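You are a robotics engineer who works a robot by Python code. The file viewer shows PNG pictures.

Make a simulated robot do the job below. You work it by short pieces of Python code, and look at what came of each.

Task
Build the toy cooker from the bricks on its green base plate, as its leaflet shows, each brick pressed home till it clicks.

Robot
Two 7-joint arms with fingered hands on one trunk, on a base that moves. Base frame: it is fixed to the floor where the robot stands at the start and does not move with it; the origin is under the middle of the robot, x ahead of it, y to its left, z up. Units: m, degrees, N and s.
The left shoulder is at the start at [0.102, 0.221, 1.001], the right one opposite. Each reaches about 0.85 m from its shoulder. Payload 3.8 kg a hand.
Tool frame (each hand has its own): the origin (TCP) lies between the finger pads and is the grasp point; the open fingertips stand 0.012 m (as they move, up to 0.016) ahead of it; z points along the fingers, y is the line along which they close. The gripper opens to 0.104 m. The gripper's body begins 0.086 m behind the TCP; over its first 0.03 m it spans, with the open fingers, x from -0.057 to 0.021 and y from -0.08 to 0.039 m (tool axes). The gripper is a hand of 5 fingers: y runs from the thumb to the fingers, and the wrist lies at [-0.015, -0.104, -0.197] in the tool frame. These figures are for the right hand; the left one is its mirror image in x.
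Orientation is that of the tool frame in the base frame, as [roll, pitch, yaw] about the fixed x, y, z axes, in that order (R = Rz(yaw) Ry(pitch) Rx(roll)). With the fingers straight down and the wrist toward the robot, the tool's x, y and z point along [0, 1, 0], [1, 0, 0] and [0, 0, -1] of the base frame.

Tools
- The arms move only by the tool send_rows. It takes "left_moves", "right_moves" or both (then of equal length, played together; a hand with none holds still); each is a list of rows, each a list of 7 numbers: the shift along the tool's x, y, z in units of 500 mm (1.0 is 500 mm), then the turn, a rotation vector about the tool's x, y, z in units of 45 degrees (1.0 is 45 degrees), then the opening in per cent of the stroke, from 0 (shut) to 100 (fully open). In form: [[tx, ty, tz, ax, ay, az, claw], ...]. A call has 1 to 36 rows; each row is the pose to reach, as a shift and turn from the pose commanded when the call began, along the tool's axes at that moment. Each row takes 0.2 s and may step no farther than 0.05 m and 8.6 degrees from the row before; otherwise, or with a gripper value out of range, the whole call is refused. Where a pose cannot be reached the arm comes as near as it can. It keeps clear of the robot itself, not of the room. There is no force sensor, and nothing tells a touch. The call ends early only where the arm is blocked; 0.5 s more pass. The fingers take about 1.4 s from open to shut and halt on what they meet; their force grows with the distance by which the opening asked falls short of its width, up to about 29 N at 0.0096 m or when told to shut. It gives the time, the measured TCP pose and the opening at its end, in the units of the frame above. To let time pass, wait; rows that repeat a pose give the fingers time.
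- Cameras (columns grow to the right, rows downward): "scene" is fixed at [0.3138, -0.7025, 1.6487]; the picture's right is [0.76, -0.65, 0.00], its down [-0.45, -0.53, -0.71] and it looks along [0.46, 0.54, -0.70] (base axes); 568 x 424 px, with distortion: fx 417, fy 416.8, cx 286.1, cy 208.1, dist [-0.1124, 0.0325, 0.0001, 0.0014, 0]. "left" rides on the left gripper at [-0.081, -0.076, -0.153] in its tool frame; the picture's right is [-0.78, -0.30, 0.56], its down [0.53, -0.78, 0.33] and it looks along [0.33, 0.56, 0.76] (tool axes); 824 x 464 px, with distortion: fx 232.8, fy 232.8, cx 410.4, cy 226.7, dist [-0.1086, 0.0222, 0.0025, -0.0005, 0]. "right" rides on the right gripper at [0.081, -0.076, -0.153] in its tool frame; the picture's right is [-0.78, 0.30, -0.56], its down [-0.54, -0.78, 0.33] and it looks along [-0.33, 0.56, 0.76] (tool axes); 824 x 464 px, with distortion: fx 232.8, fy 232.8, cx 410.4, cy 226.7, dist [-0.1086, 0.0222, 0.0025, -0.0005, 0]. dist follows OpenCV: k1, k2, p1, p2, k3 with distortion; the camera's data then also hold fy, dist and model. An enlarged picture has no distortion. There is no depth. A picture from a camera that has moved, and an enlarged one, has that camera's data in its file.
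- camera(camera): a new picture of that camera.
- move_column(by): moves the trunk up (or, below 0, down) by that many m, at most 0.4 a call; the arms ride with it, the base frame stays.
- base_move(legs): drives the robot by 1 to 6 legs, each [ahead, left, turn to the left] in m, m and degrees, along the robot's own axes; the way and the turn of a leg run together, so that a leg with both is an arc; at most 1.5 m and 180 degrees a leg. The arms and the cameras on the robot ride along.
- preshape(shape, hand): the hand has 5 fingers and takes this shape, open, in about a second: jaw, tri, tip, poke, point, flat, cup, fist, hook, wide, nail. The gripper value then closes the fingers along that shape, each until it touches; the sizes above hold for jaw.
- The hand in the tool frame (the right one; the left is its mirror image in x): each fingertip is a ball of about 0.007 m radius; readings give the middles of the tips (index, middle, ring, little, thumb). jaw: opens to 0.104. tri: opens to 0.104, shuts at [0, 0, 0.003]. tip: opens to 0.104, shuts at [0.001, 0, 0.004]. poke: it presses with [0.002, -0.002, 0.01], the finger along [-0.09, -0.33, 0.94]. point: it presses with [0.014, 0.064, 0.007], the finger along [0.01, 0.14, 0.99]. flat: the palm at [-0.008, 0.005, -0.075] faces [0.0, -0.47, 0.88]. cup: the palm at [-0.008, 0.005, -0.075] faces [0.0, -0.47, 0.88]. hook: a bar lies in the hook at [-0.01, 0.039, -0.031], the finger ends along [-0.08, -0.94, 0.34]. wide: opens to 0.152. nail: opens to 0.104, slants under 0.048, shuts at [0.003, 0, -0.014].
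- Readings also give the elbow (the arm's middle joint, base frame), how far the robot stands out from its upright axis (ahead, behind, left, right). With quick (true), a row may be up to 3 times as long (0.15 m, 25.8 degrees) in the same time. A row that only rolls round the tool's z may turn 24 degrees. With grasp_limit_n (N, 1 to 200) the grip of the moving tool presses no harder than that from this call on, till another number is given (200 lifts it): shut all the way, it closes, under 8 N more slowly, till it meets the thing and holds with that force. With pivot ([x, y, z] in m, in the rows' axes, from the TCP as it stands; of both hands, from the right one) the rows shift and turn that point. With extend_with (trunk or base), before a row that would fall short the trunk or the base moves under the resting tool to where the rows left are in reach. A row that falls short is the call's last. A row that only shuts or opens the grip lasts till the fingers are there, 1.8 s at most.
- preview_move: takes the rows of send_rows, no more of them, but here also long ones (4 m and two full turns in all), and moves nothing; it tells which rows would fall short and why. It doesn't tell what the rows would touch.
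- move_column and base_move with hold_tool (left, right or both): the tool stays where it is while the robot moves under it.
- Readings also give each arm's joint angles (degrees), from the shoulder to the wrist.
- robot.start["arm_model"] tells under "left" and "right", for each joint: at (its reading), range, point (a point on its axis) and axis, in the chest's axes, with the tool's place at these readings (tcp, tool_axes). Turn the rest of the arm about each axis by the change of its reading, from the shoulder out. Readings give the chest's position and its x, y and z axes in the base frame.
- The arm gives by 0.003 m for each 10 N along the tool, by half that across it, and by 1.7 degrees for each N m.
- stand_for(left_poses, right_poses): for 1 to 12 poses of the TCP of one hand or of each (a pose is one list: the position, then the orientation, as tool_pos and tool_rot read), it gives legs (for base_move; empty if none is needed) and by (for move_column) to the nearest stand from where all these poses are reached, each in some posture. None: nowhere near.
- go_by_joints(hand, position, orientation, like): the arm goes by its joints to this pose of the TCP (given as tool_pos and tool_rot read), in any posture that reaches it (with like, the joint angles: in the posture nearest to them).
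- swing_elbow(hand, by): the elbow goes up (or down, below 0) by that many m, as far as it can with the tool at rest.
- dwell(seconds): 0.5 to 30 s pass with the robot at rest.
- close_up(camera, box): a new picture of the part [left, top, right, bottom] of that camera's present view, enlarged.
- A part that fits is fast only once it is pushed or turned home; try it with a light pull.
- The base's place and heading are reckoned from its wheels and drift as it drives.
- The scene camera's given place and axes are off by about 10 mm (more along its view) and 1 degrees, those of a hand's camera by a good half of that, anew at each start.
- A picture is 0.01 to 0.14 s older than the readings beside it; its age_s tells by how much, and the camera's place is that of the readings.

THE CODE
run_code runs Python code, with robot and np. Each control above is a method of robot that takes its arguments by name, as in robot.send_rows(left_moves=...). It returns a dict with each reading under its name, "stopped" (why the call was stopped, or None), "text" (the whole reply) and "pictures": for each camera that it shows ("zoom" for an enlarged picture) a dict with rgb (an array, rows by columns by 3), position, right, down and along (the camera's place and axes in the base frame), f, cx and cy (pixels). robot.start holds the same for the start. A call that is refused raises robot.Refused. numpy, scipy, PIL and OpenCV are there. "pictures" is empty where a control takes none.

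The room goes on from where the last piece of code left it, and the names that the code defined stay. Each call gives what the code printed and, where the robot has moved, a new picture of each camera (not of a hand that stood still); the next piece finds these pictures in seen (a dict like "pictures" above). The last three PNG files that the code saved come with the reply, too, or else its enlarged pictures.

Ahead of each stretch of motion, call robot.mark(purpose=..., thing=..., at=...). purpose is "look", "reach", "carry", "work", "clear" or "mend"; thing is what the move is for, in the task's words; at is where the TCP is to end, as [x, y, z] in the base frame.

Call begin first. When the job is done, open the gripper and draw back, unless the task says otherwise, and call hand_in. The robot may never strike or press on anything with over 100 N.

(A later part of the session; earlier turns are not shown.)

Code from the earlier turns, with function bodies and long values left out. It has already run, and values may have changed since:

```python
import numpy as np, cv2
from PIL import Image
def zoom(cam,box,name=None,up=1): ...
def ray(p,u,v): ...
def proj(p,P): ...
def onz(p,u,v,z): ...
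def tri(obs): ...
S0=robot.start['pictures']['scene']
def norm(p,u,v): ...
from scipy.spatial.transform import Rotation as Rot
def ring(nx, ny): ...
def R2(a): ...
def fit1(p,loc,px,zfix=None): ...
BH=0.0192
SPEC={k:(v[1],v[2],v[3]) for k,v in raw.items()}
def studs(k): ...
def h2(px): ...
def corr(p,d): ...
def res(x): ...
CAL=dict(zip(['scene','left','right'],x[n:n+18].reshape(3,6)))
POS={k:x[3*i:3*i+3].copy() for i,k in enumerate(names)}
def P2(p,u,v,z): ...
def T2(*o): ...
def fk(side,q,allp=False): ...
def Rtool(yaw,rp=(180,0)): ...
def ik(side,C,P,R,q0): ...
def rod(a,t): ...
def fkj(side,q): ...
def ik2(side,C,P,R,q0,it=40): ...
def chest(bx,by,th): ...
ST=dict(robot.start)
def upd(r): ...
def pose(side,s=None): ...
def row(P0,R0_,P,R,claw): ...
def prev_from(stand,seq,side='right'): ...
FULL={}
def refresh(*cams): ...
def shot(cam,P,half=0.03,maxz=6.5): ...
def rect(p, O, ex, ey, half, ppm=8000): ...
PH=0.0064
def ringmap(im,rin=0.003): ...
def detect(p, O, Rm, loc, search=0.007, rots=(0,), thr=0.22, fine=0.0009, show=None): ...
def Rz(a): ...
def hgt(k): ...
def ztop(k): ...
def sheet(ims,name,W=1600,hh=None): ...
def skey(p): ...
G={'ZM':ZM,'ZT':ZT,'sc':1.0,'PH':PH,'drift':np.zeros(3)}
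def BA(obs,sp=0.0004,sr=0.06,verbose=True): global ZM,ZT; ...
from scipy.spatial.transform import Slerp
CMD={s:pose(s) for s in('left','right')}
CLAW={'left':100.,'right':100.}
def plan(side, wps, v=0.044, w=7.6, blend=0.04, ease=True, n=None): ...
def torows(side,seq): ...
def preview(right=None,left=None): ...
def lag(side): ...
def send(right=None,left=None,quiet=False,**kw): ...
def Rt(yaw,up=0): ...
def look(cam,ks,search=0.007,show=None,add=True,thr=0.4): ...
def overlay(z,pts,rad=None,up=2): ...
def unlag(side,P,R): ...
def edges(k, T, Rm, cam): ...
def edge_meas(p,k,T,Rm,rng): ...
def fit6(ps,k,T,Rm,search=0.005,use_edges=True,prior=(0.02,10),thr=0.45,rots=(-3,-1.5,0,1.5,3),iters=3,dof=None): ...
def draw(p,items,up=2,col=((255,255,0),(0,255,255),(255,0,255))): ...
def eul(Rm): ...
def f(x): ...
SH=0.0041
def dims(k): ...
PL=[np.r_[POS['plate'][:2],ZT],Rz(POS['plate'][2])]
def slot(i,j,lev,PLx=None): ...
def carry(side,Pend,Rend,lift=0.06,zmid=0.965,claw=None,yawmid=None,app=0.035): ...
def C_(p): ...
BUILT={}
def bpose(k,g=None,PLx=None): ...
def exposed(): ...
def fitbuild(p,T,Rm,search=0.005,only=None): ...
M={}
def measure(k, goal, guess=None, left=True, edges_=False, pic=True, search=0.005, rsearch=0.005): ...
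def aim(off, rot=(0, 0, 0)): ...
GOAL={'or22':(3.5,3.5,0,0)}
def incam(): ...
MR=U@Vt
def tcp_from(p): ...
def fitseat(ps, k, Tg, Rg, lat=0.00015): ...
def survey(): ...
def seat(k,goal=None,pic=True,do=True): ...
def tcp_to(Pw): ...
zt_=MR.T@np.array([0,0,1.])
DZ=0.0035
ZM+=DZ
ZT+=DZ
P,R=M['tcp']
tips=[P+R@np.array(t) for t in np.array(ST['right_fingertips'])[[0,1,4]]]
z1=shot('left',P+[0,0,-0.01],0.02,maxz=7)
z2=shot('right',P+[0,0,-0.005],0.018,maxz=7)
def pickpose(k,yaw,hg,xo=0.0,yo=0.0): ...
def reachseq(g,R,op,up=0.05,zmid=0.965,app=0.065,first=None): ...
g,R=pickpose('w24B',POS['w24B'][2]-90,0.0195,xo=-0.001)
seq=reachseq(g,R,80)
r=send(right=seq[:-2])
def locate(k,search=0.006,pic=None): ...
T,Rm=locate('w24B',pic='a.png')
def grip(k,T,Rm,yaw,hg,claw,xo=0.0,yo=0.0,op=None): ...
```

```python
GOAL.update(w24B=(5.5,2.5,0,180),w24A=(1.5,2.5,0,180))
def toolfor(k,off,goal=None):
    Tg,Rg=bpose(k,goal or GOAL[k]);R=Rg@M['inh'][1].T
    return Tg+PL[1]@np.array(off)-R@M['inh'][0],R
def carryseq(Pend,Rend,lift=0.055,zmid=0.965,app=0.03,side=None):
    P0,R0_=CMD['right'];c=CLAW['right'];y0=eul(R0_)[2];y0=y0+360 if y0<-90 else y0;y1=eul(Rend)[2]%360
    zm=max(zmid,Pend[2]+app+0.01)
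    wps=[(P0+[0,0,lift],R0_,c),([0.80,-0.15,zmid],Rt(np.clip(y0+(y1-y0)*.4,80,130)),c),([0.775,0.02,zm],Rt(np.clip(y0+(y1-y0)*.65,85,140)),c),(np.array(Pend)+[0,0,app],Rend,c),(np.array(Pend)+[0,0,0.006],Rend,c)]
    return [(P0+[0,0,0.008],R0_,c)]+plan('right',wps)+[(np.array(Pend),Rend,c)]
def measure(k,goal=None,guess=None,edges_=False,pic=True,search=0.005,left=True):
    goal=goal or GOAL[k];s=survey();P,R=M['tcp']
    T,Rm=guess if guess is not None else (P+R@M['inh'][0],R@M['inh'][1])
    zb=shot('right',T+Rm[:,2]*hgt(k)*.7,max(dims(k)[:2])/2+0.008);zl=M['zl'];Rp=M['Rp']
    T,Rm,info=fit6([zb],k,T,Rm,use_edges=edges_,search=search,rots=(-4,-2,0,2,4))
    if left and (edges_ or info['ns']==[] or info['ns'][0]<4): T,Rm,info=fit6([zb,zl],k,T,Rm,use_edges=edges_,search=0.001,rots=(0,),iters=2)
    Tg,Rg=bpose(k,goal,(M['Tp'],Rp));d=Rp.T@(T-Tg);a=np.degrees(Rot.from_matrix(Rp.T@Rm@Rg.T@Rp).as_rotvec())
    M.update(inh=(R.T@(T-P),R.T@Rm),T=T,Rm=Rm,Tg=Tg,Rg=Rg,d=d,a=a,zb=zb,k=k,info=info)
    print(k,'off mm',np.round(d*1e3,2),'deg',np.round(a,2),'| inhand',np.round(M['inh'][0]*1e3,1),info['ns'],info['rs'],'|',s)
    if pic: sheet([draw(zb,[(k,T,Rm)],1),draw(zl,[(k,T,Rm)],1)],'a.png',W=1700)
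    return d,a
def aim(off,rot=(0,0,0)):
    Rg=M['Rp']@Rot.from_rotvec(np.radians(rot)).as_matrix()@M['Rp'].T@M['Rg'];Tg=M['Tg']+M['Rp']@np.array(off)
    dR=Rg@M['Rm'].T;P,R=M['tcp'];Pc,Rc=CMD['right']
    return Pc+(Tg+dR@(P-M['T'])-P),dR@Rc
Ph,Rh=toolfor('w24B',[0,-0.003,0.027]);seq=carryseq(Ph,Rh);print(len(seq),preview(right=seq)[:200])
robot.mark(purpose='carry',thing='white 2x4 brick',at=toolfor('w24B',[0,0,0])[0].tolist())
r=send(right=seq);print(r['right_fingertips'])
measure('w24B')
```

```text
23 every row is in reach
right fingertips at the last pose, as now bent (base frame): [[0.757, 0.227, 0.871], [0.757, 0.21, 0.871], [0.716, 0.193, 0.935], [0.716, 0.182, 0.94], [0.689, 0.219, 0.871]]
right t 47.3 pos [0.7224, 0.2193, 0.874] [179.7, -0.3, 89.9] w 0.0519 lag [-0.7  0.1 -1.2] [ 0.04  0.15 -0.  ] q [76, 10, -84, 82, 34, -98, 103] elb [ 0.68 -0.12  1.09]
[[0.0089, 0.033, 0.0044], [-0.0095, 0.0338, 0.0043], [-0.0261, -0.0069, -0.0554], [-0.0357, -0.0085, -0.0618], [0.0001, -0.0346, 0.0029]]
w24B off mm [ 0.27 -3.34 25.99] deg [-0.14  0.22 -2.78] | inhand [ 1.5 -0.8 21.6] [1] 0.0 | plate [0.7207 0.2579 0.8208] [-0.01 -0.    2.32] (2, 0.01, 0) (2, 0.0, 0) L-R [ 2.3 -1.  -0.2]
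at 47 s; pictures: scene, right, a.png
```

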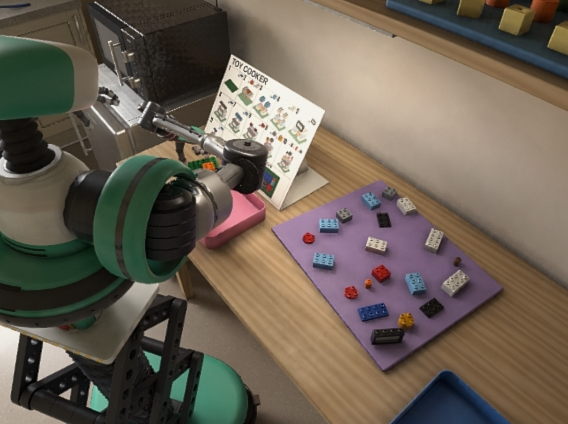

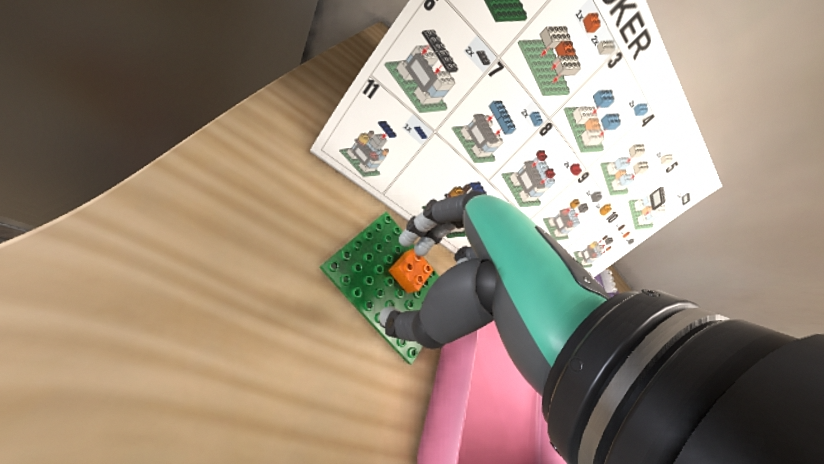

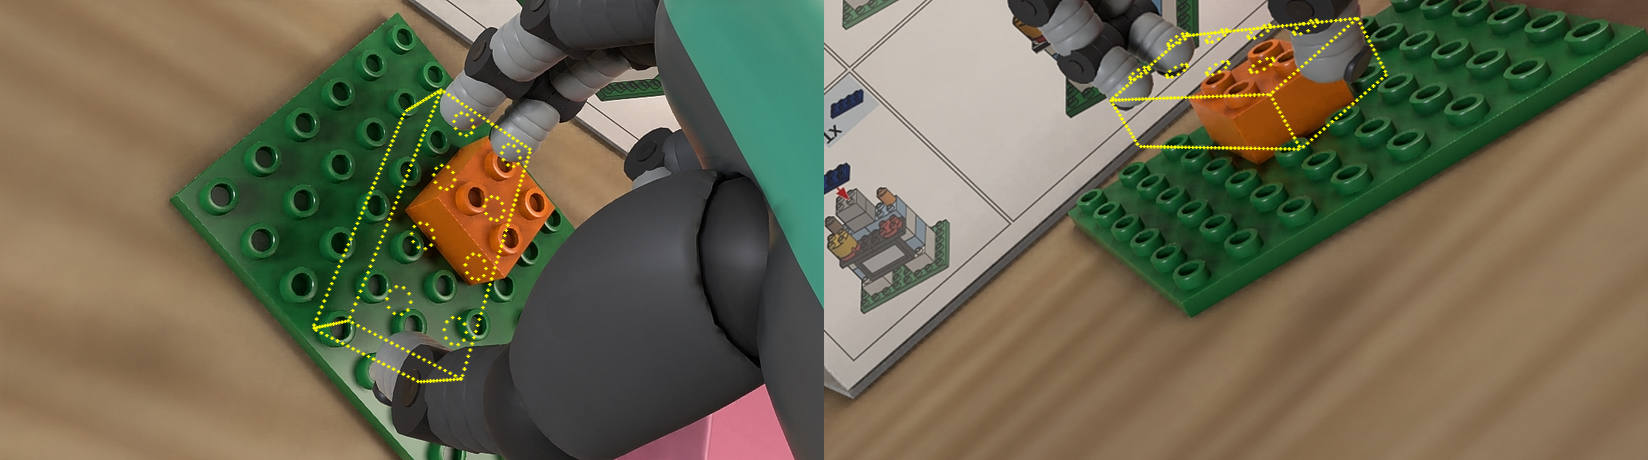

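```python
refresh('right','left','scene')
zp=shot('right',[0.735,0.225,ZT+0.01],0.085)
Image.fromarray(rect(C_(zp),[0.735,0.225,ZT+PH+SH],[0,-1,0],[-1,0,0],0.11,4000)).save('a.png')
zs=shot('scene',np.r_[POS['w24B'][:2],ZM+BH],0.07);Image.fromarray(draw(zs,[('w24B',np.r_[POS['w24B'][:2],ZM],Rz(POS['w24B'][2]))],2)).save('b.png')
T,Rm,info=fit6([zs],'w24B',np.r_[POS['w24B'][:2],ZM],Rz(POS['w24B'][2]),use_edges=False,search=0.007,dof=np.r_[.01,.01,.0005,np.radians([.3,.3,5])]);print(T,eul(Rm),info,POS['w24B'])
```

```text
[ 0.96555898 -0.53669727  0.83249712] [-0.0000e+00 -2.0000e-02  1.7712e+02] {'ns': [8], 'rs': 0.05, 'ne': 0, 'sd': [0.43, 0.15, 0.49, 0.26, 0.18, 0.13]} [  0.9687875   -0.53763696 176.52396139]
at 47 s; pictures: a.png, b.png
```

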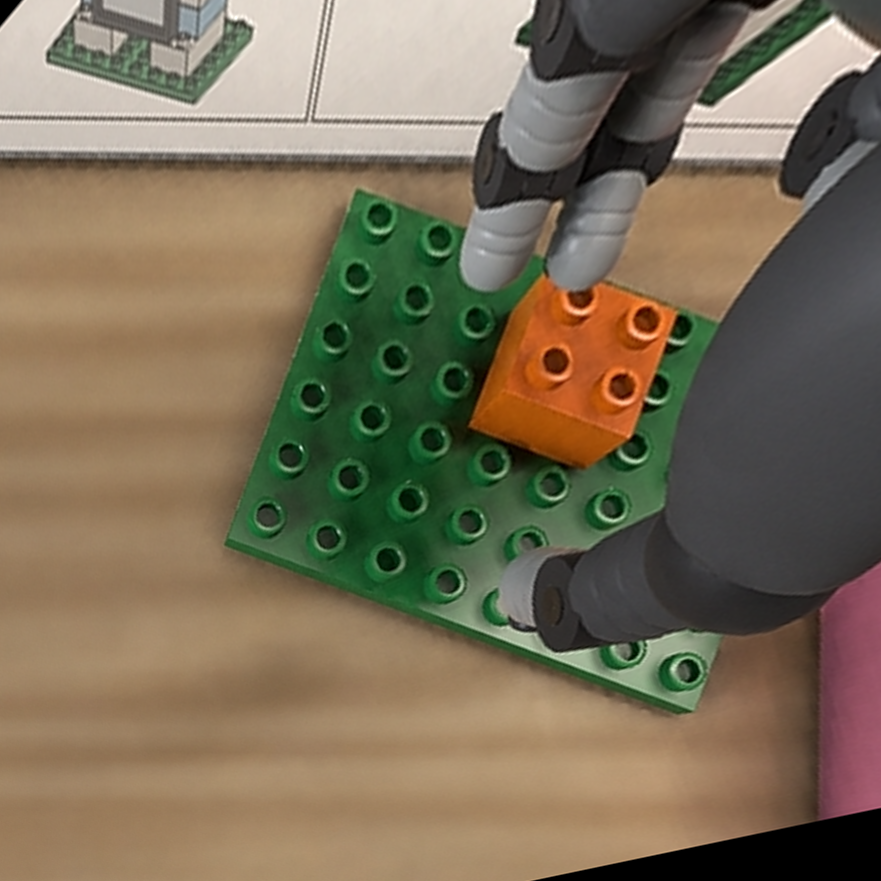

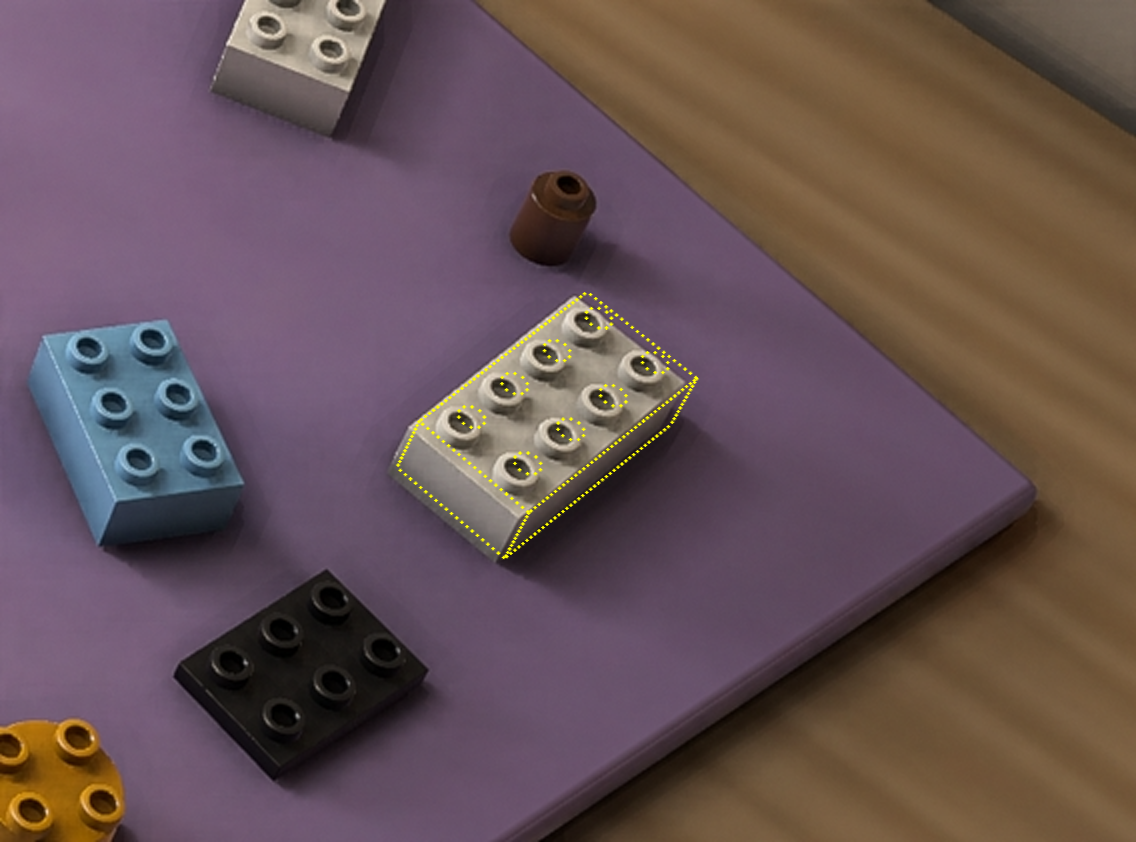

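```python
POS['w24B']=np.r_[T[:2]+[0.0005,-0.0005],eul(Rm)[2]]
PL[0]=np.array([0.7339,0.2022,ZT]);PL[1]=Rz(-20.3)
seat('or22')
yaw=eul(M['Rp'])[2]+90;R=Rt(yaw);gw=M['Tg']+[0,0,0.018];Pg=tcp_to(gw)
robot.mark(purpose='mend',thing='green base plate',at=gw.tolist())
seq=plan('right',[(Pg+[0,0,0.026],R,48)])+[(Pg+[0,0,0.012],R,46),(Pg+[0,0,0.003],R,45),(Pg,R,45)]
print(preview(right=seq)[:120])
r=send(right=seq)
seat('or22')
```

```text
or22 SEAT off mm [ 0.23 -0.22 -0.23] deg [ 0.02 -0.26  0.07] [3, 3] 150 tcp-slot [-33.   14.2  47.7] plate [0.7341 0.2018 0.8208] [-2.000e-02 -2.000e-02 -2.039e+01] (31, 0.12, 0) (41, 0.17, 0) L-R [ 2.7 -1.2 -0.3]
every row is in reach
right fingertips at the last pose, as now bent (base frame): [[0.783, 0.191, 0.841], [0.778, 0.174
right t 49.1 pos [0.749, 0.1942, 0.8442] [-179.9, 0.1, 69.6] w 0.0464 lag [-0.1 -0.1 -1.3] [-0.06  0.13 -0.01] q [72, 7, -82, 72, 33, -104, 115] elb [ 0.66 -0.11  1.07]
or22 SEAT off mm [ 0.04 -0.33 -0.18] deg [-0.2  -0.16 -0.25] [4] 145 tcp-slot [ 0.3 -1.5 18.1] plate [0.735  0.2013 0.8201] [ -0.14   0.03 -20.17] (31, 0.1, 0) (41, 0.22, 0) L-R [ 1.7 -0.6  0.5]
at 49 s; pictures: scene, right, a.png
```

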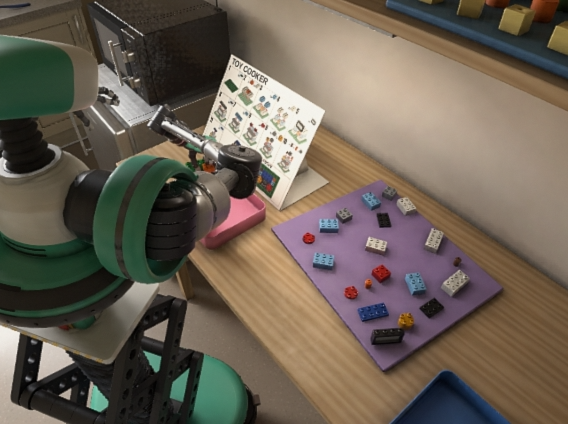

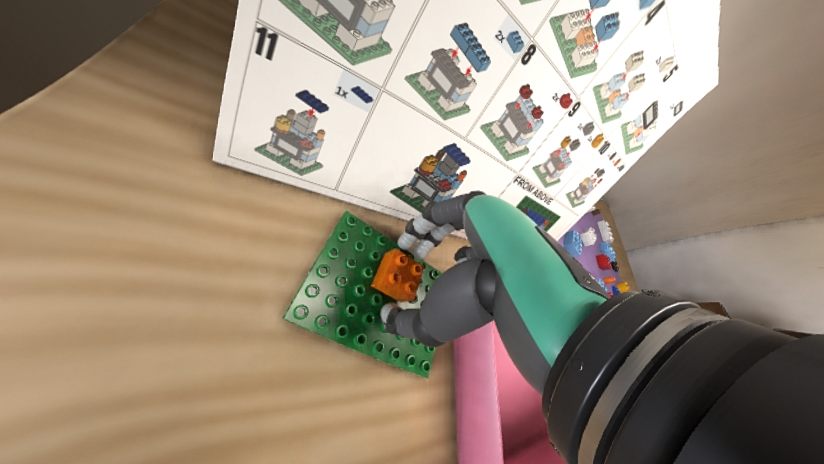

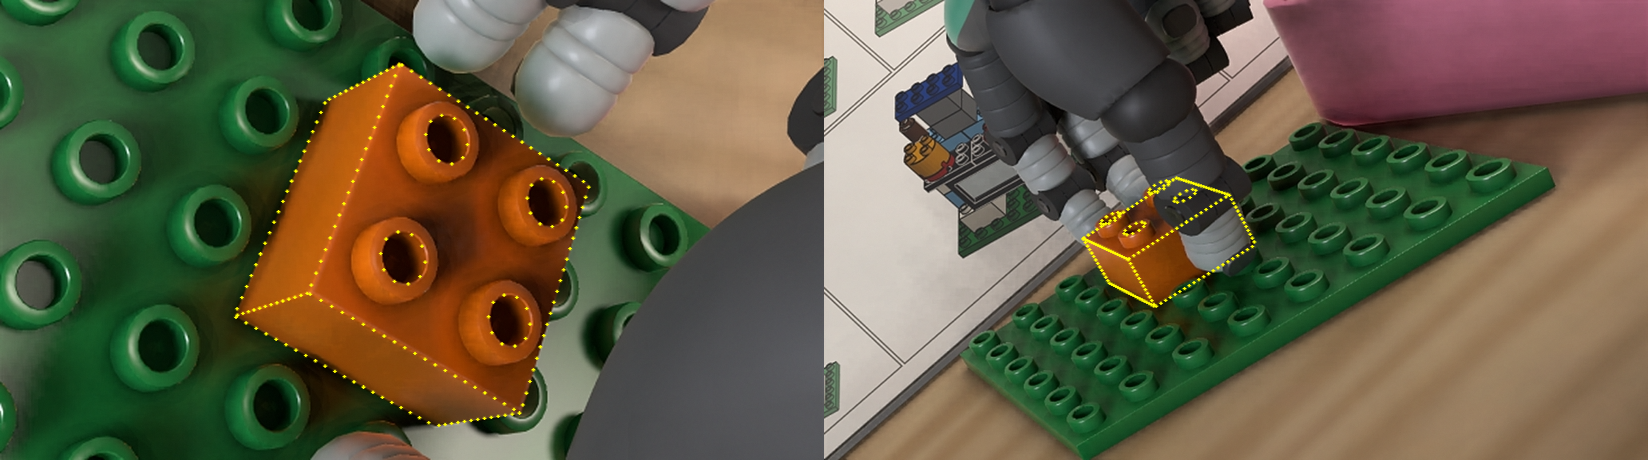

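```python
Pc,Rc=CMD['right']
r=send(right=[(Pc,Rc,22)]);print(r['right_fingertips'])
Pw,Rw=M['tcp'];dR=Rz(0-eul(M['Rp'])[2]);newT=np.array([0.722,0.254,M['Tp'][2]])
Pn=Pc+(newT+dR@(Pw-M['Tp'])-Pw);Rn=dR@Rc
robot.mark(purpose='mend',thing='green base plate',at=Pn.tolist())
seq=[(Pc+[0,0,0.003],Rc,22)]+[(Pc+(Pn-Pc)*t+[0,0,0.003],Slerp([0,1],Rot.from_matrix([Rc,Rn]))(t).as_matrix(),22) for t in(.12,.35,.62,.86,1)]+[(Pn,Rn,22)]
r=send(right=seq);print(r['right_fingertips'])
PL[0]=np.r_[newT[:2],ZT];PL[1]=Rz(0)
seat('or22')
```

```text
right t 50.4 pos [0.7489, 0.1943, 0.8442] [-180.0, 0.1, 69.6] w 0.0273 lag [-0.2 -0.  -1.3] [-0.09  0.03 -0.01] q [72, 7, -82, 72, 33, -104, 115] elb [ 0.66 -0.11  1.07]
[[0.0075, 0.0217, 0.0045], [-0.0077, 0.0225, 0.0029], [-0.0253, -0.0077, -0.059], [-0.0359, -0.0073, -0.0648], [-0.0007, -0.0201, 0.0014]]
right t 52.3 pos [0.7381, 0.2529, 0.8449] [179.9, 0.0, 89.9] w 0.0287 lag [ 0.5  0.3 -0.6] [-0.   -0.1   0.12] q [75, 2, -86, 67, 33, -91, 100] elb [ 0.66 -0.09  1.08]
[[0.0076, 0.0221, 0.0031], [-0.0092, 0.0213, 0.0027], [-0.0248, -0.0041, -0.0655], [-0.0372, -0.0049, -0.0707], [-0.0007, -0.0201, 0.0014]]
or22 SEAT off mm [-0.02 -0.33 -0.05] deg [-0.29 -0.34 -0.04] [4] 143 tcp-slot [-0.2 -1.7 17.9] plate [0.7218 0.2546 0.8208] [-0.27 -0.04 -1.15] (32, 0.15, 0) (41, 0.22, 1) L-R [ 3.6 -0.4  0.2]
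at 52 s; pictures: scene, right, a.png
```

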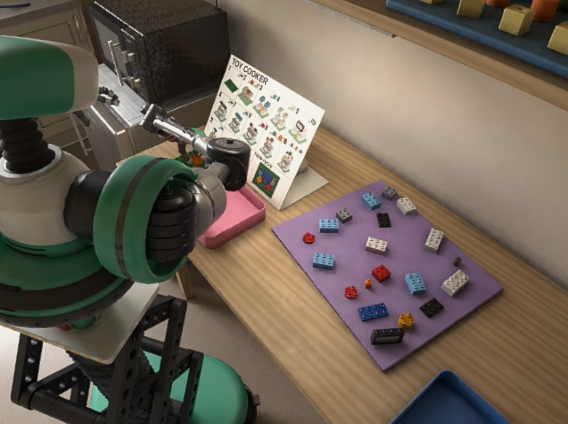

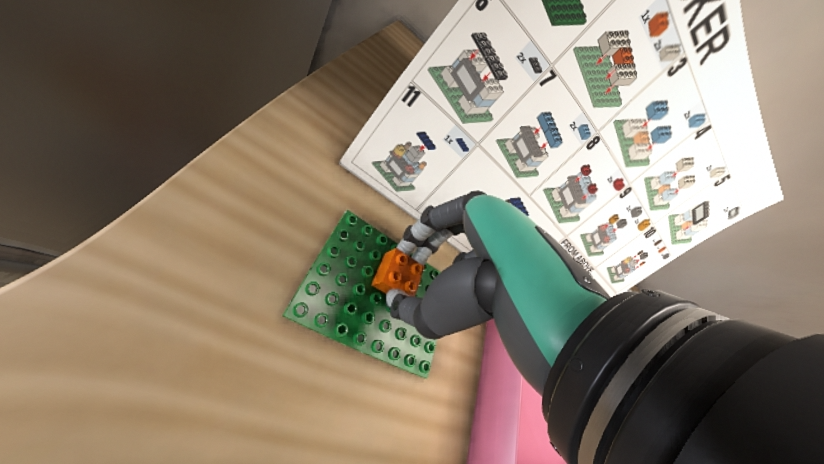

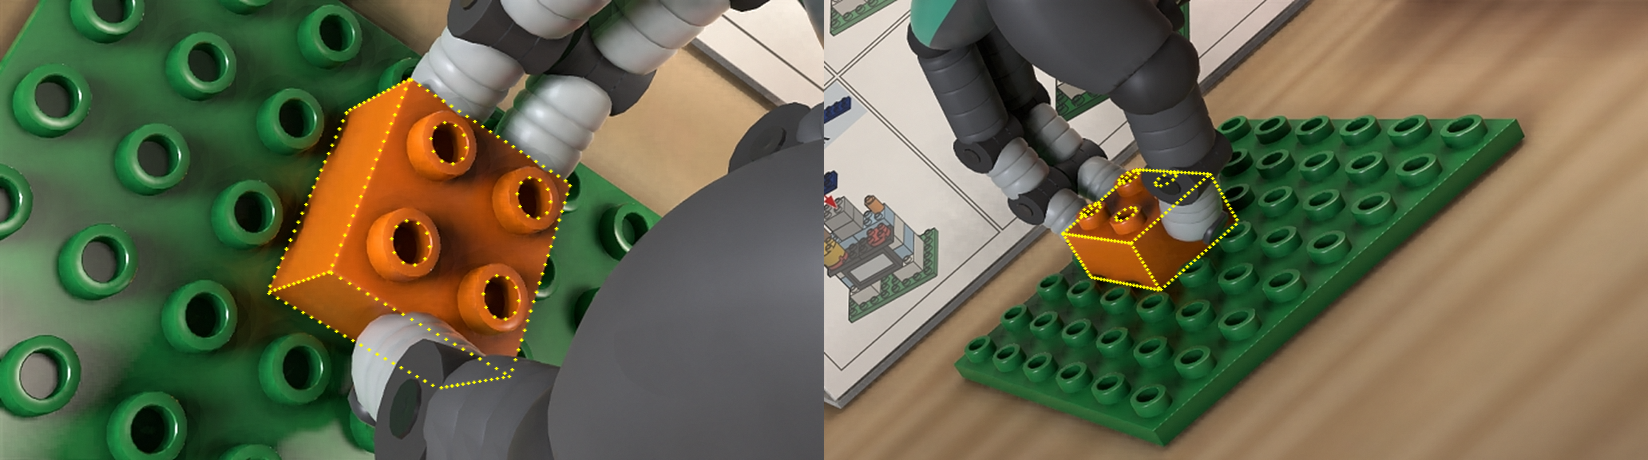

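```python
import os,glob
fs=sorted(glob.glob('/workdir/runs/start0/*.png'),key=os.path.getmtime);print(len(fs));print([os.path.basename(f) for f in fs[-45:]])
```

```text
3
['c.png', 'b.png', 'a.png']
at 52 s; pictures: none, as the robot has not moved
```

```python
def reachseq(g,R,op,rel=None,up=0.05,zmid=0.965,app=0.06,hov=0.02):
    P0,R0_=CMD['right'];y0=eul(R0_)[2]%360;y1=eul(R)[2];y1=y1+360 if y1<-90 else y1
    c0=rel if rel is not None else CLAW['right'];pre=[(P0,R0_,rel)] if rel is not None else []
    sv=CLAW['right'];CLAW['right']=c0
    wps=[(P0+[0,0,up],R0_,c0),([0.775,0.02,max(zmid,P0[2]+up)],Rt(np.clip(y0+(y1-y0)*.35,85,140)),op),([0.80,-0.15,zmid],Rt(np.clip(y0+(y1-y0)*.6,80,130)),op),(g+[0,0,app],R,op),(g+[0,0,hov+0.005],R,op)]
    q=pre+[(P0+[0,0,0.01],R0_,c0)]+plan('right',wps)+[(g+[0,0,hov],R,op)];CLAW['right']=sv
    return q
g,R=pickpose('w24B',POS['w24B'][2]-90,0.016,xo=-0.001)
seq=reachseq(g,R,78,rel=44);print(len(seq))
robot.mark(purpose='mend',thing='white 2x4 brick',at=g.tolist())
r=send(right=seq)
T,Rm=locate('w24B',pic='a.png')
def leftcheck():
    refresh('left');hmax=max([0]+[(g[2]+SPEC[n][2])*BH for n,g in BUILT.items()])
    zl=shot('left',PL[0]+[0,0,0.01+hmax*.5],0.06);Tl,Rl,i2=fitbuild(zl,*PL,search=0.007);print('plate by left cam',np.round(Tl,4),eul(Rl),i2);return zl,Tl,Rl
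zl,Tl,Rl=leftcheck()
```

```text
25
right t 58.8 pos [0.9659, -0.5378, 0.8684] [180.0, 0.1, 87.2] w 0.0792 lag [-0.1  0.4 -0.1] [-0.1   0.    0.08] q [69, 104, -93, 74, 102, -27, 5] elb [ 0.56 -0.52  1.2 ]
w24B at [ 0.9646 -0.5377  0.8334] [4.000e-02 1.000e-02 1.771e+02] vs [  0.9661  -0.5372 177.12  ] [8] 0.02 tcp-cmd [ 0.8 -1.1  1. ]
plate by left cam [0.7254 0.254  0.8202] [-0.06 -0.12 -0.85] (44, 0.09, 0)
at 59 s; pictures: scene, right, a.png
```

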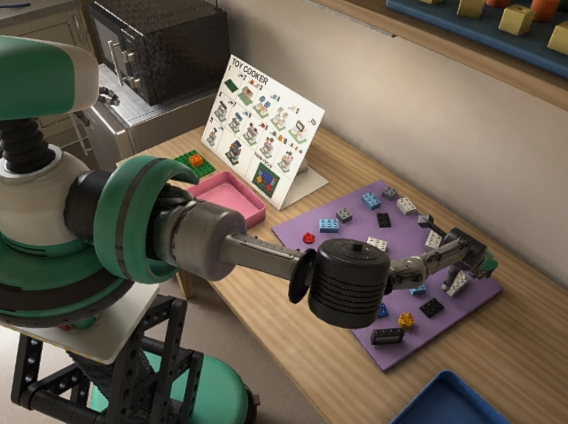

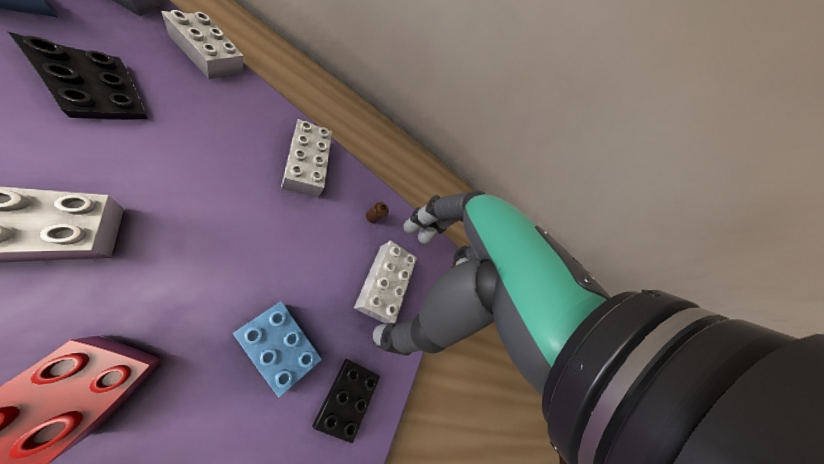

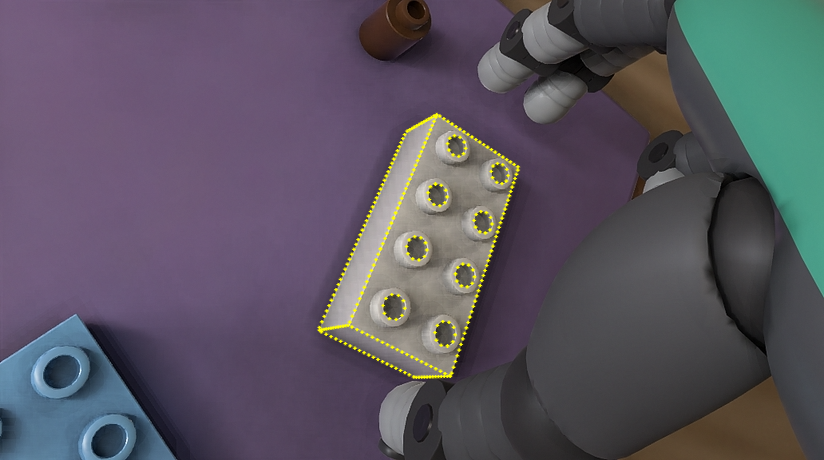

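```python
grip('w24B',T,Rm,eul(Rm)[2]-90,0.0155,54,xo=-0.001,op=75)
P,R=M['tcp'];tips=[P+R@np.array(t) for t in np.array(ST['right_fingertips'])[[0,1,4]]]
z2=shot('right',P+[0,0,-0.005],0.038);refresh('scene');z3=shot('scene',P+[0,0,-0.005],0.04)
Image.fromarray(overlay(z2,tips,0.007,2)).save('b.png');Image.fromarray(draw(z3,[],2)).save('c.png')
```

```text
right t 61.0 pos [0.9652, -0.5377, 0.8494] [179.7, 0.1, 87.3] w 0.0542 lag [ 1.4 -0.1  1.5] [-0.24 -0.26  0.21] q [68, 103, -96, 73, 103, -24, 5] elb [ 0.57 -0.52  1.2 ]
[[0.0089, 0.034, 0.0039], [-0.0074, 0.0339, 0.0033], [-0.025, -0.0073, -0.0606], [-0.0364, -0.0075, -0.0673], [0.0005, -0.0342, 0.0036]]
w24B held [ 0.9637 -0.5365  0.8321] [ 1.300e-01 -1.000e-02  1.773e+02] inhand [ 0.5 -1.4 18.3] [8] 0.09
at 61 s; pictures: scene, right, a.png, b.png, c.png
```

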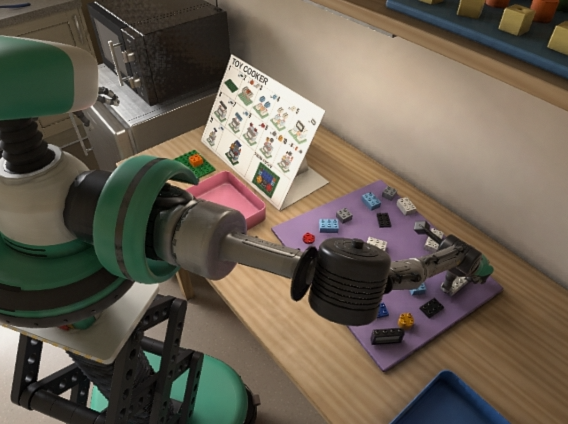

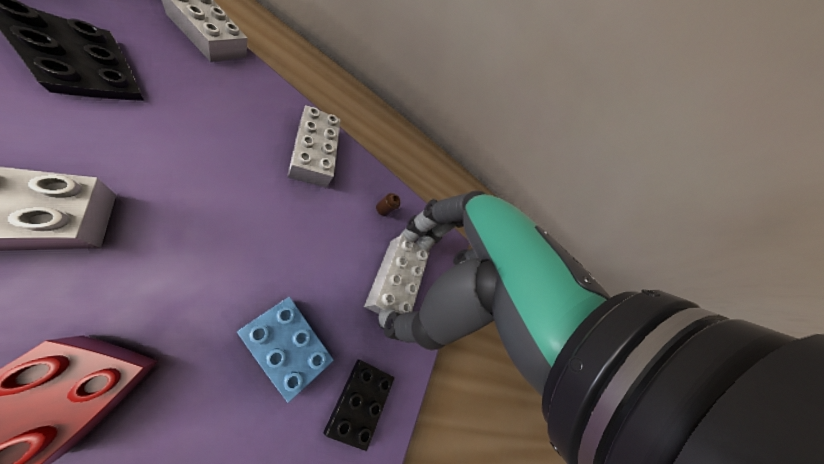

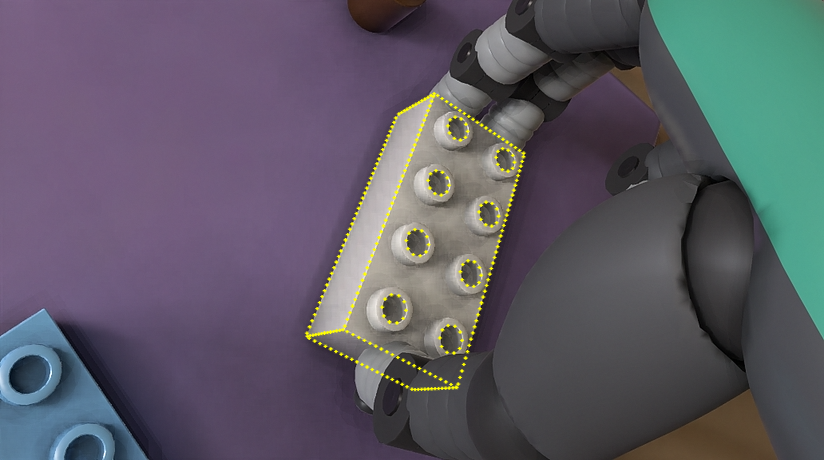

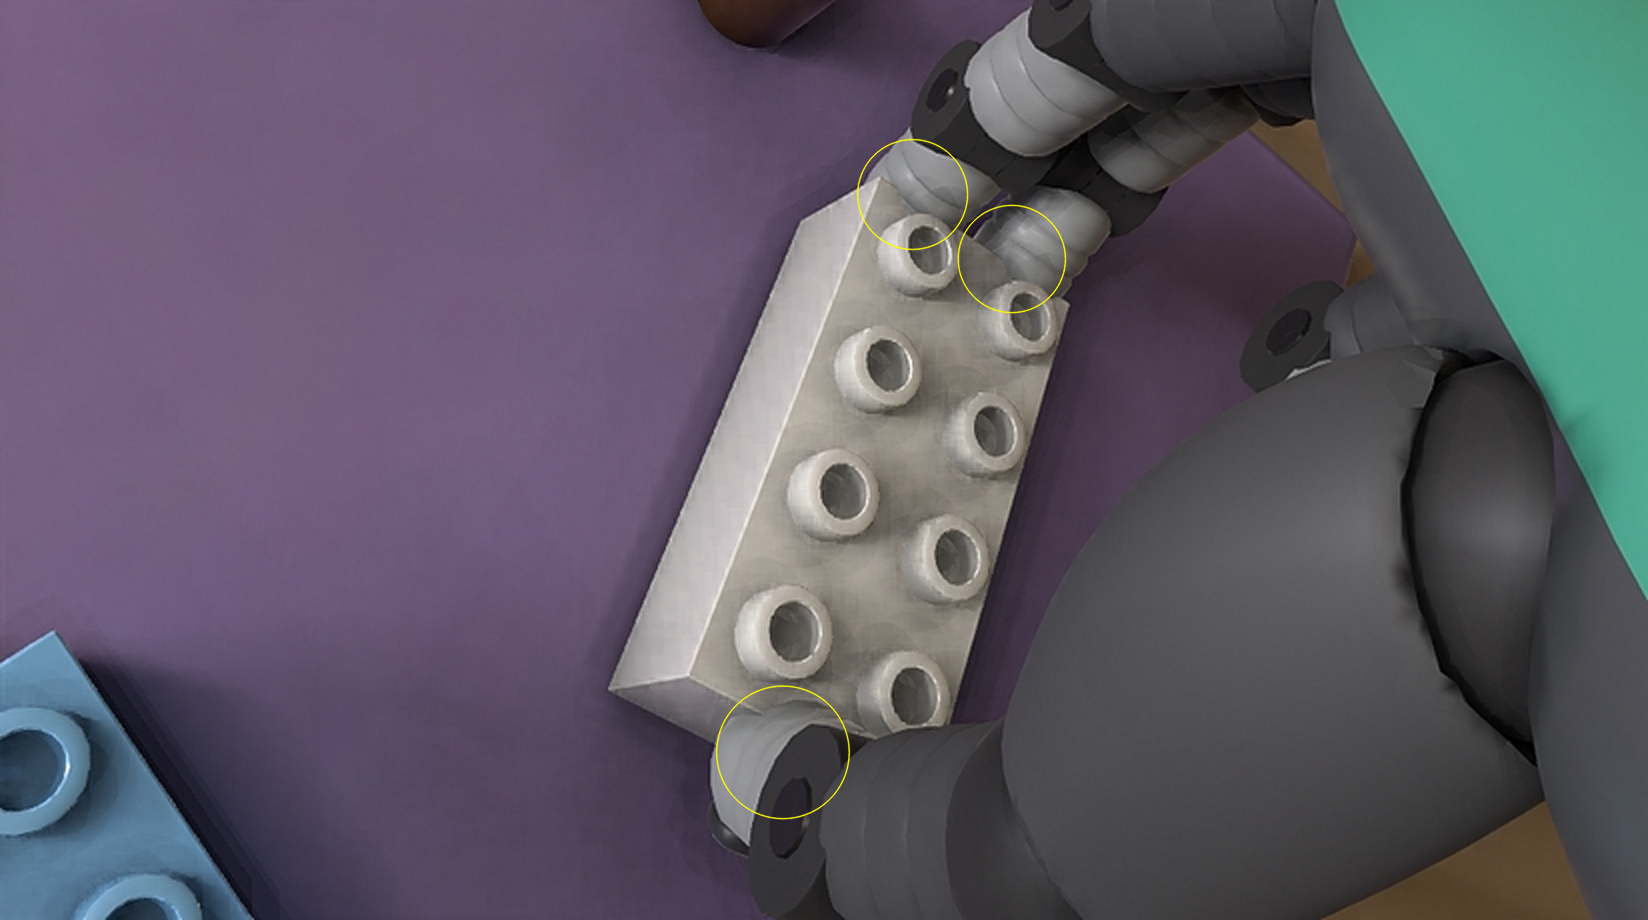

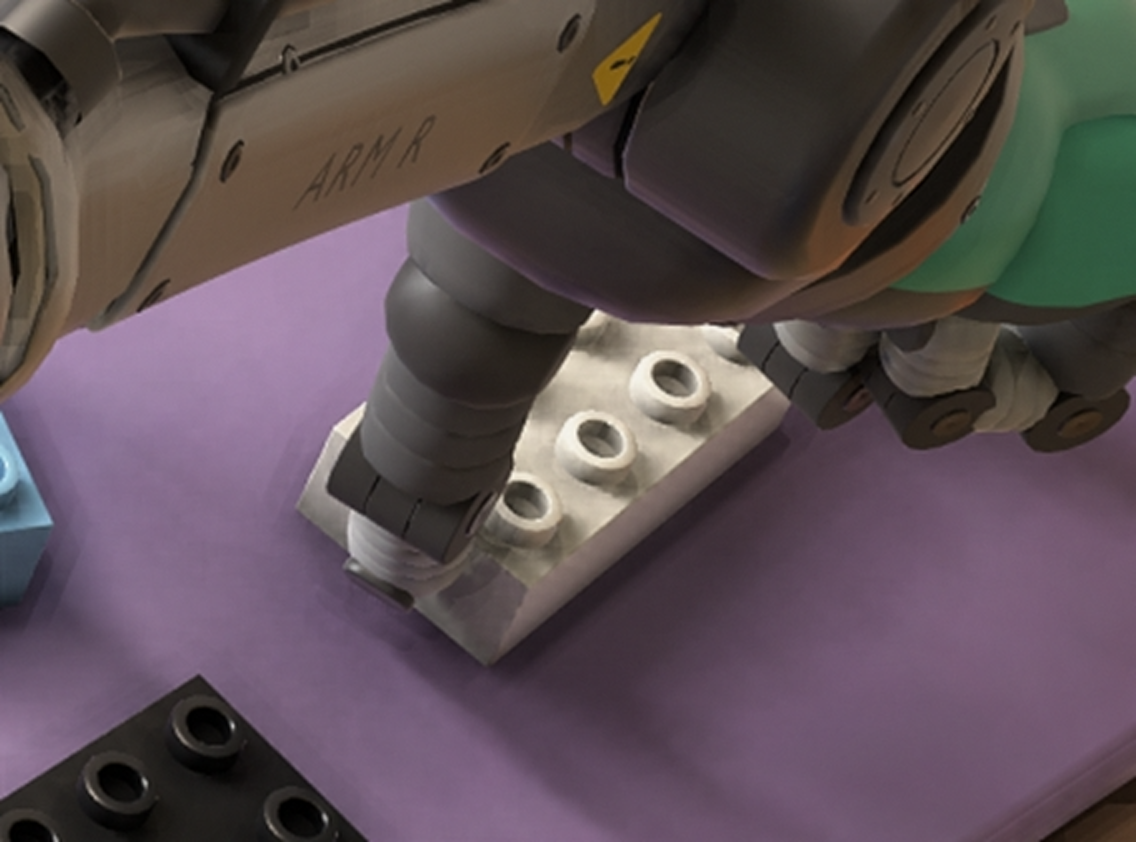

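```python
def held(k,pic='a.png',edges_=False,search=0.006):
    refresh('right');P,R=tcp_from(FULL['right']);T,Rm=P+R@M['inh'][0],R@M['inh'][1]
    zb=shot('right',T+Rm[:,2]*hgt(k)*.7,max(dims(k)[:2])/2+0.008)
    T,Rm,info=fit6([zb],k,T,Rm,use_edges=edges_,search=search);M['tcp']=(P,R)
    M['inh']=(R.T@(T-P),R.T@Rm);print(k,'held',np.round(T,4),eul(Rm),'inhand',np.round(M['inh'][0]*1e3,1),info['ns'],info['rs'])
    Image.fromarray(draw(zb,[(k,T,Rm)],1)).save(pic);return T,Rm,info
robot.mark(purpose='carry',thing='white 2x4 brick',at=toolfor('w24B',[0,0,0])[0].tolist())
Pc,Rc=CMD['right'];c=CLAW['right']
r=send(right=[(Pc+[0,0,0.005],Rc,c),(Pc+[0,0,0.018],Rc,c)]);print(r['right_fingertips'])
held('w24B')
```

```text
right t 62.0 pos [0.9649, -0.5373, 0.8658] [-180.0, -0.1, 87.2] w 0.0552 lag [ 1.1  0.3 -0.1] [-0.02  0.03  0.11] q [69, 104, -94, 74, 102, -26, 6] elb [ 0.56 -0.52  1.2 ]
[[0.0092, 0.0349, 0.0043], [-0.0074, 0.0342, 0.0034], [-0.0255, -0.0071, -0.0558], [-0.0373, -0.0082, -0.0627], [0.0007, -0.0355, 0.0026]]
w24B held [ 0.9625 -0.5381  0.8465] [ 1.3000e-01 -3.9000e-01  1.7721e+02] inhand [ 0.5 -1.4 18.3] [] None
at 62 s; pictures: scene, right, a.png
```

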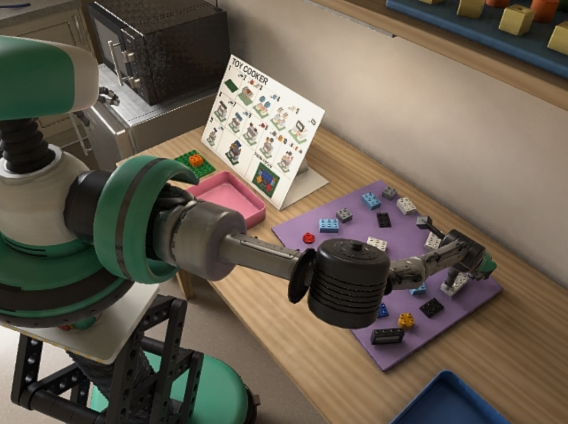

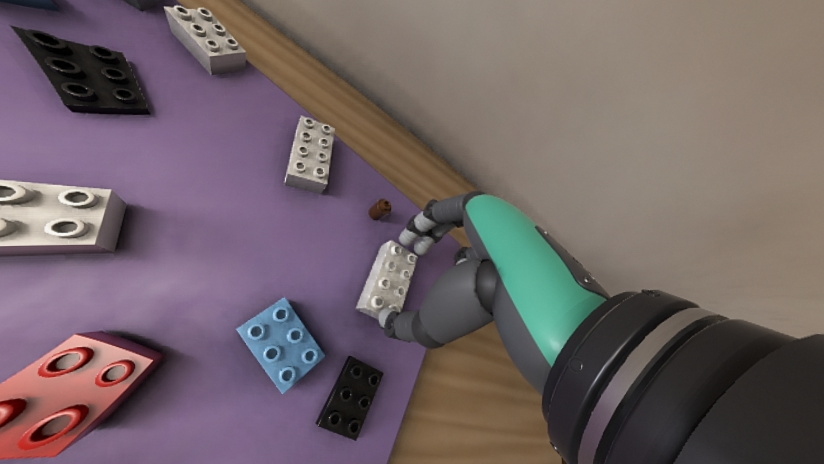

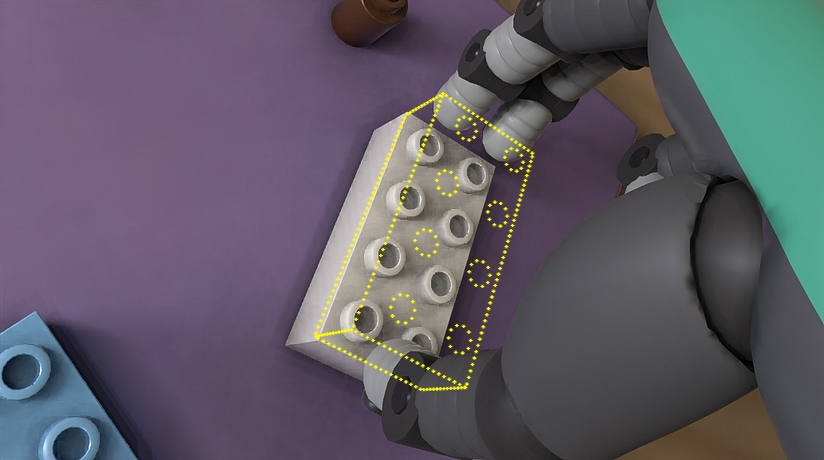

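```python
T,Rm=locate('w24B',search=0.007)
Pc,Rc=CMD['right']
robot.mark(purpose='mend',thing='white 2x4 brick',at=(T+[0,0,0.014]).tolist())
def grip(k,T,Rm,yaw,hg,claw,xo=0.0,yo=0.0,op=None,pre=None,**kw):
    R=Rt(yaw);gw=T+[0,0,hg]+R[:,0]*xo+R[:,1]*yo;Pg=tcp_to(gw)
    Rg=R@M['tcp'][1].T@CMD['right'][1];Rg=Slerp([0,1],Rot.from_matrix([CMD['right'][1],Rg]))(0.7).as_matrix()
    op=op or CLAW['right'];P0=CMD['right'][0]
    r=send(right=(pre or [])+[(np.r_[Pg[:2],0.35*P0[2]+0.65*Pg[2]],Rg,op),(Pg,Rg,op),(Pg,Rg,claw)],**kw);print(r['right_fingertips'])
    refresh('right');zb=shot('right',T+[0,0,hgt(k)*.7],max(dims(k)[:2])/2+0.008)
    T,Rm,info=fit6([zb],k,T,Rm,use_edges=len(studs(k))<4 or SPEC[k][1]==1,search=0.004);P,R=tcp_from(zb);M['tcp']=(P,R)
    M['inh']=(R.T@(T-P),R.T@Rm);print(k,'gripped',np.round(T,4),eul(Rm),'inhand',np.round(M['inh'][0]*1e3,1),info['ns'],info['rs'])
    Image.fromarray(draw(zb,[(k,T,Rm)],1)).save('b.png')
grip('w24B',T,Rm,eul(Rm)[2]-90,0.0138,58,xo=-0.001,op=74,pre=[(Pc,Rc,74)])
Pc,Rc=CMD['right'];c=CLAW['right']
r=send(right=[(Pc+[0,0,0.005],Rc,c),(Pc+[0,0,0.018],Rc,c)]);print(r['right_fingertips'])
held('w24B')
```

```text
w24B at [ 0.9613 -0.5369  0.8315] [ 1.000e-02 -7.000e-02  1.782e+02] vs [  0.9661  -0.5372 177.12  ] [7] 0.04 tcp-cmd [ 0.  -1.  -1.2]
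right t 64.8 pos [0.9635, -0.5371, 0.8471] [179.9, 0.1, 87.6] w 0.055 lag [ 2.2 -0.2  0.6] [-0.31  0.04 -0.24] q [68, 103, -96, 73, 105, -24, 3] elb [ 0.57 -0.51  1.2 ]
[[0.0092, 0.0349, 0.0043], [-0.009, 0.0347, 0.0034], [-0.0254, -0.0063, -0.0589], [-0.0356, -0.0067, -0.0652], [-0.001, -0.0333, 0.0031]]
w24B gripped [ 0.9633 -0.535   0.8319] [ 1.0000e-02 -5.0000e-02  1.7799e+02] inhand [ 1.1 -0.4 15.2] [8] 0.04
right t 65.9 pos [0.9617, -0.5365, 0.8635] [-180.0, 0.1, 87.8] w 0.0588 lag [ 0.4  0.4 -1. ] [-0.31  0.14 -0.04] q [71, 105, -95, 75, 102, -27, 5] elb [ 0.56 -0.52  1.2 ]
[[0.0098, 0.0364, 0.0049], [-0.0097, 0.037, 0.0042], [-0.0249, -0.0059, -0.0568], [-0.0358, -0.0075, -0.0635], [0.0007, -0.0376, 0.0032]]
w24B held [ 0.9617 -0.5367  0.848 ] [-2.0000e-02 -1.2000e-01  1.7798e+02] inhand [ 1.1 -0.4 15.2] [] None
at 66 s; pictures: scene, right, b.png, a.png
```

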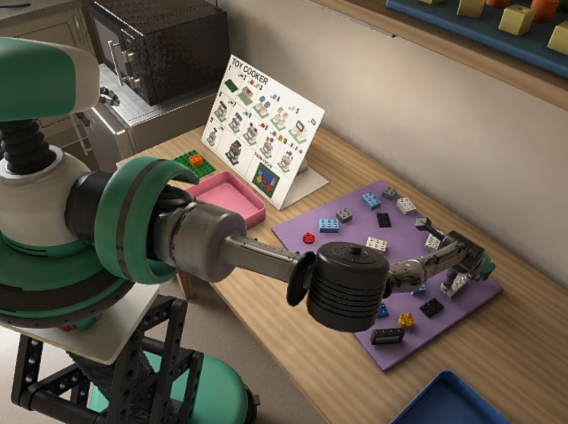

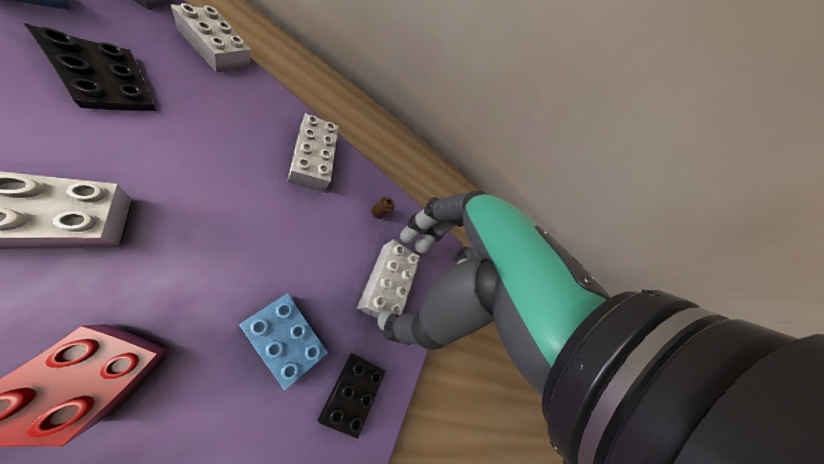

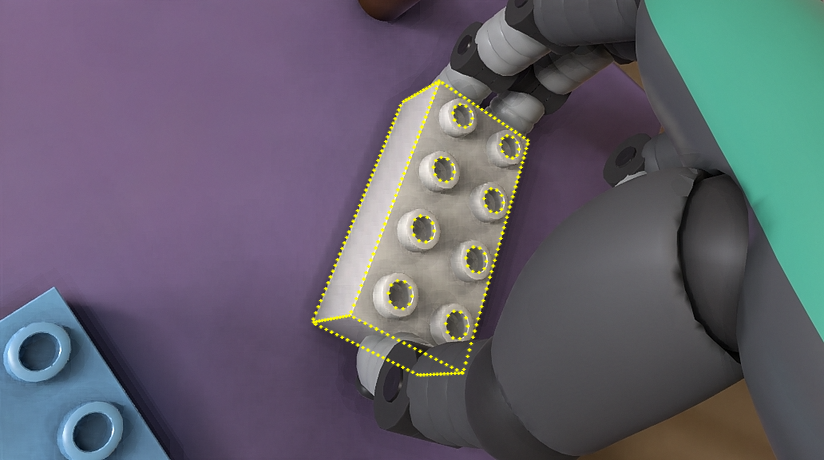

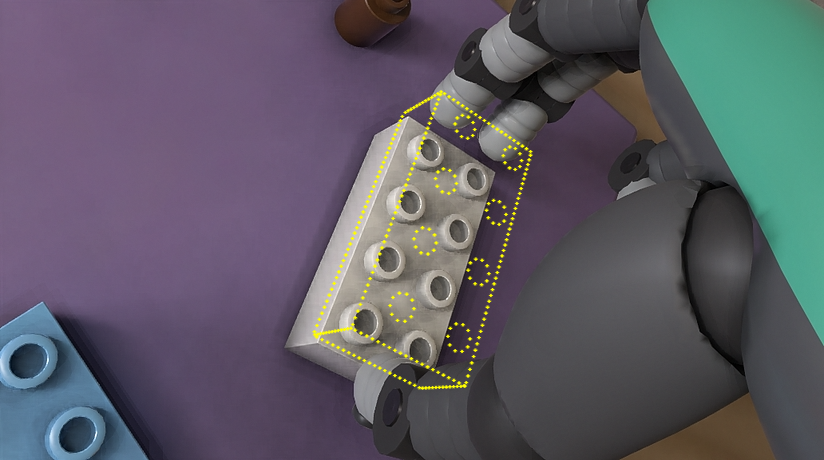

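```python
POS['w24B']=np.r_[0.9630,-0.5360,178.0]
T,Rm=locate('w24B',search=0.007)
Pc,Rc=CMD['right']
grip('w24B',T,Rm,eul(Rm)[2]-90,0.014,40,xo=-0.001,op=72,pre=[(Pc,Rc,72)],grasp_limit_n=4)
P,R=M['tcp'];tips=[P+R@np.array(t) for t in np.array(ST['right_fingertips'])[[0,1,4]]]
z2=shot('right',P+[0,0,-0.005],0.038);refresh('scene','left');z3=shot('scene',P+[0,0,-0.005],0.04);z4=shot('left',P+[0,0,-0.005],0.05)
Image.fromarray(overlay(z2,tips,0.007,2)).save('b.png');sheet([draw(z3,[],2),draw(z4,[],2)],'c.png')
```

```text
w24B at [ 0.9598 -0.5369  0.832 ] [ 2.00e-02 -3.00e-02  1.78e+02] vs [  0.963  -0.536 178.   ] [8] 0.08 tcp-cmd [ 0.8 -0.9 -1.3]
right t 68.6 pos [0.9607, -0.5363, 0.8485] [179.6, -0.2, 88.2] w 0.0559 lag [1.8 0.7 1.2] [-0.04 -0.21  0.12] q [71, 104, -98, 74, 105, -24, 2] elb [ 0.56 -0.52  1.19]
[[0.0091, 0.0329, 0.0043], [-0.0084, 0.0324, 0.0044], [-0.0247, -0.0069, -0.0576], [-0.0353, -0.0079, -0.0647], [0.0003, -0.0381, 0.0023]]
w24B gripped [ 0.9563 -0.536   0.8329] [  0.    -0.2  178.54] inhand [-0.1 -3.5 15.9] [8] 0.05
at 69 s; pictures: scene, right, b.png, c.png
```

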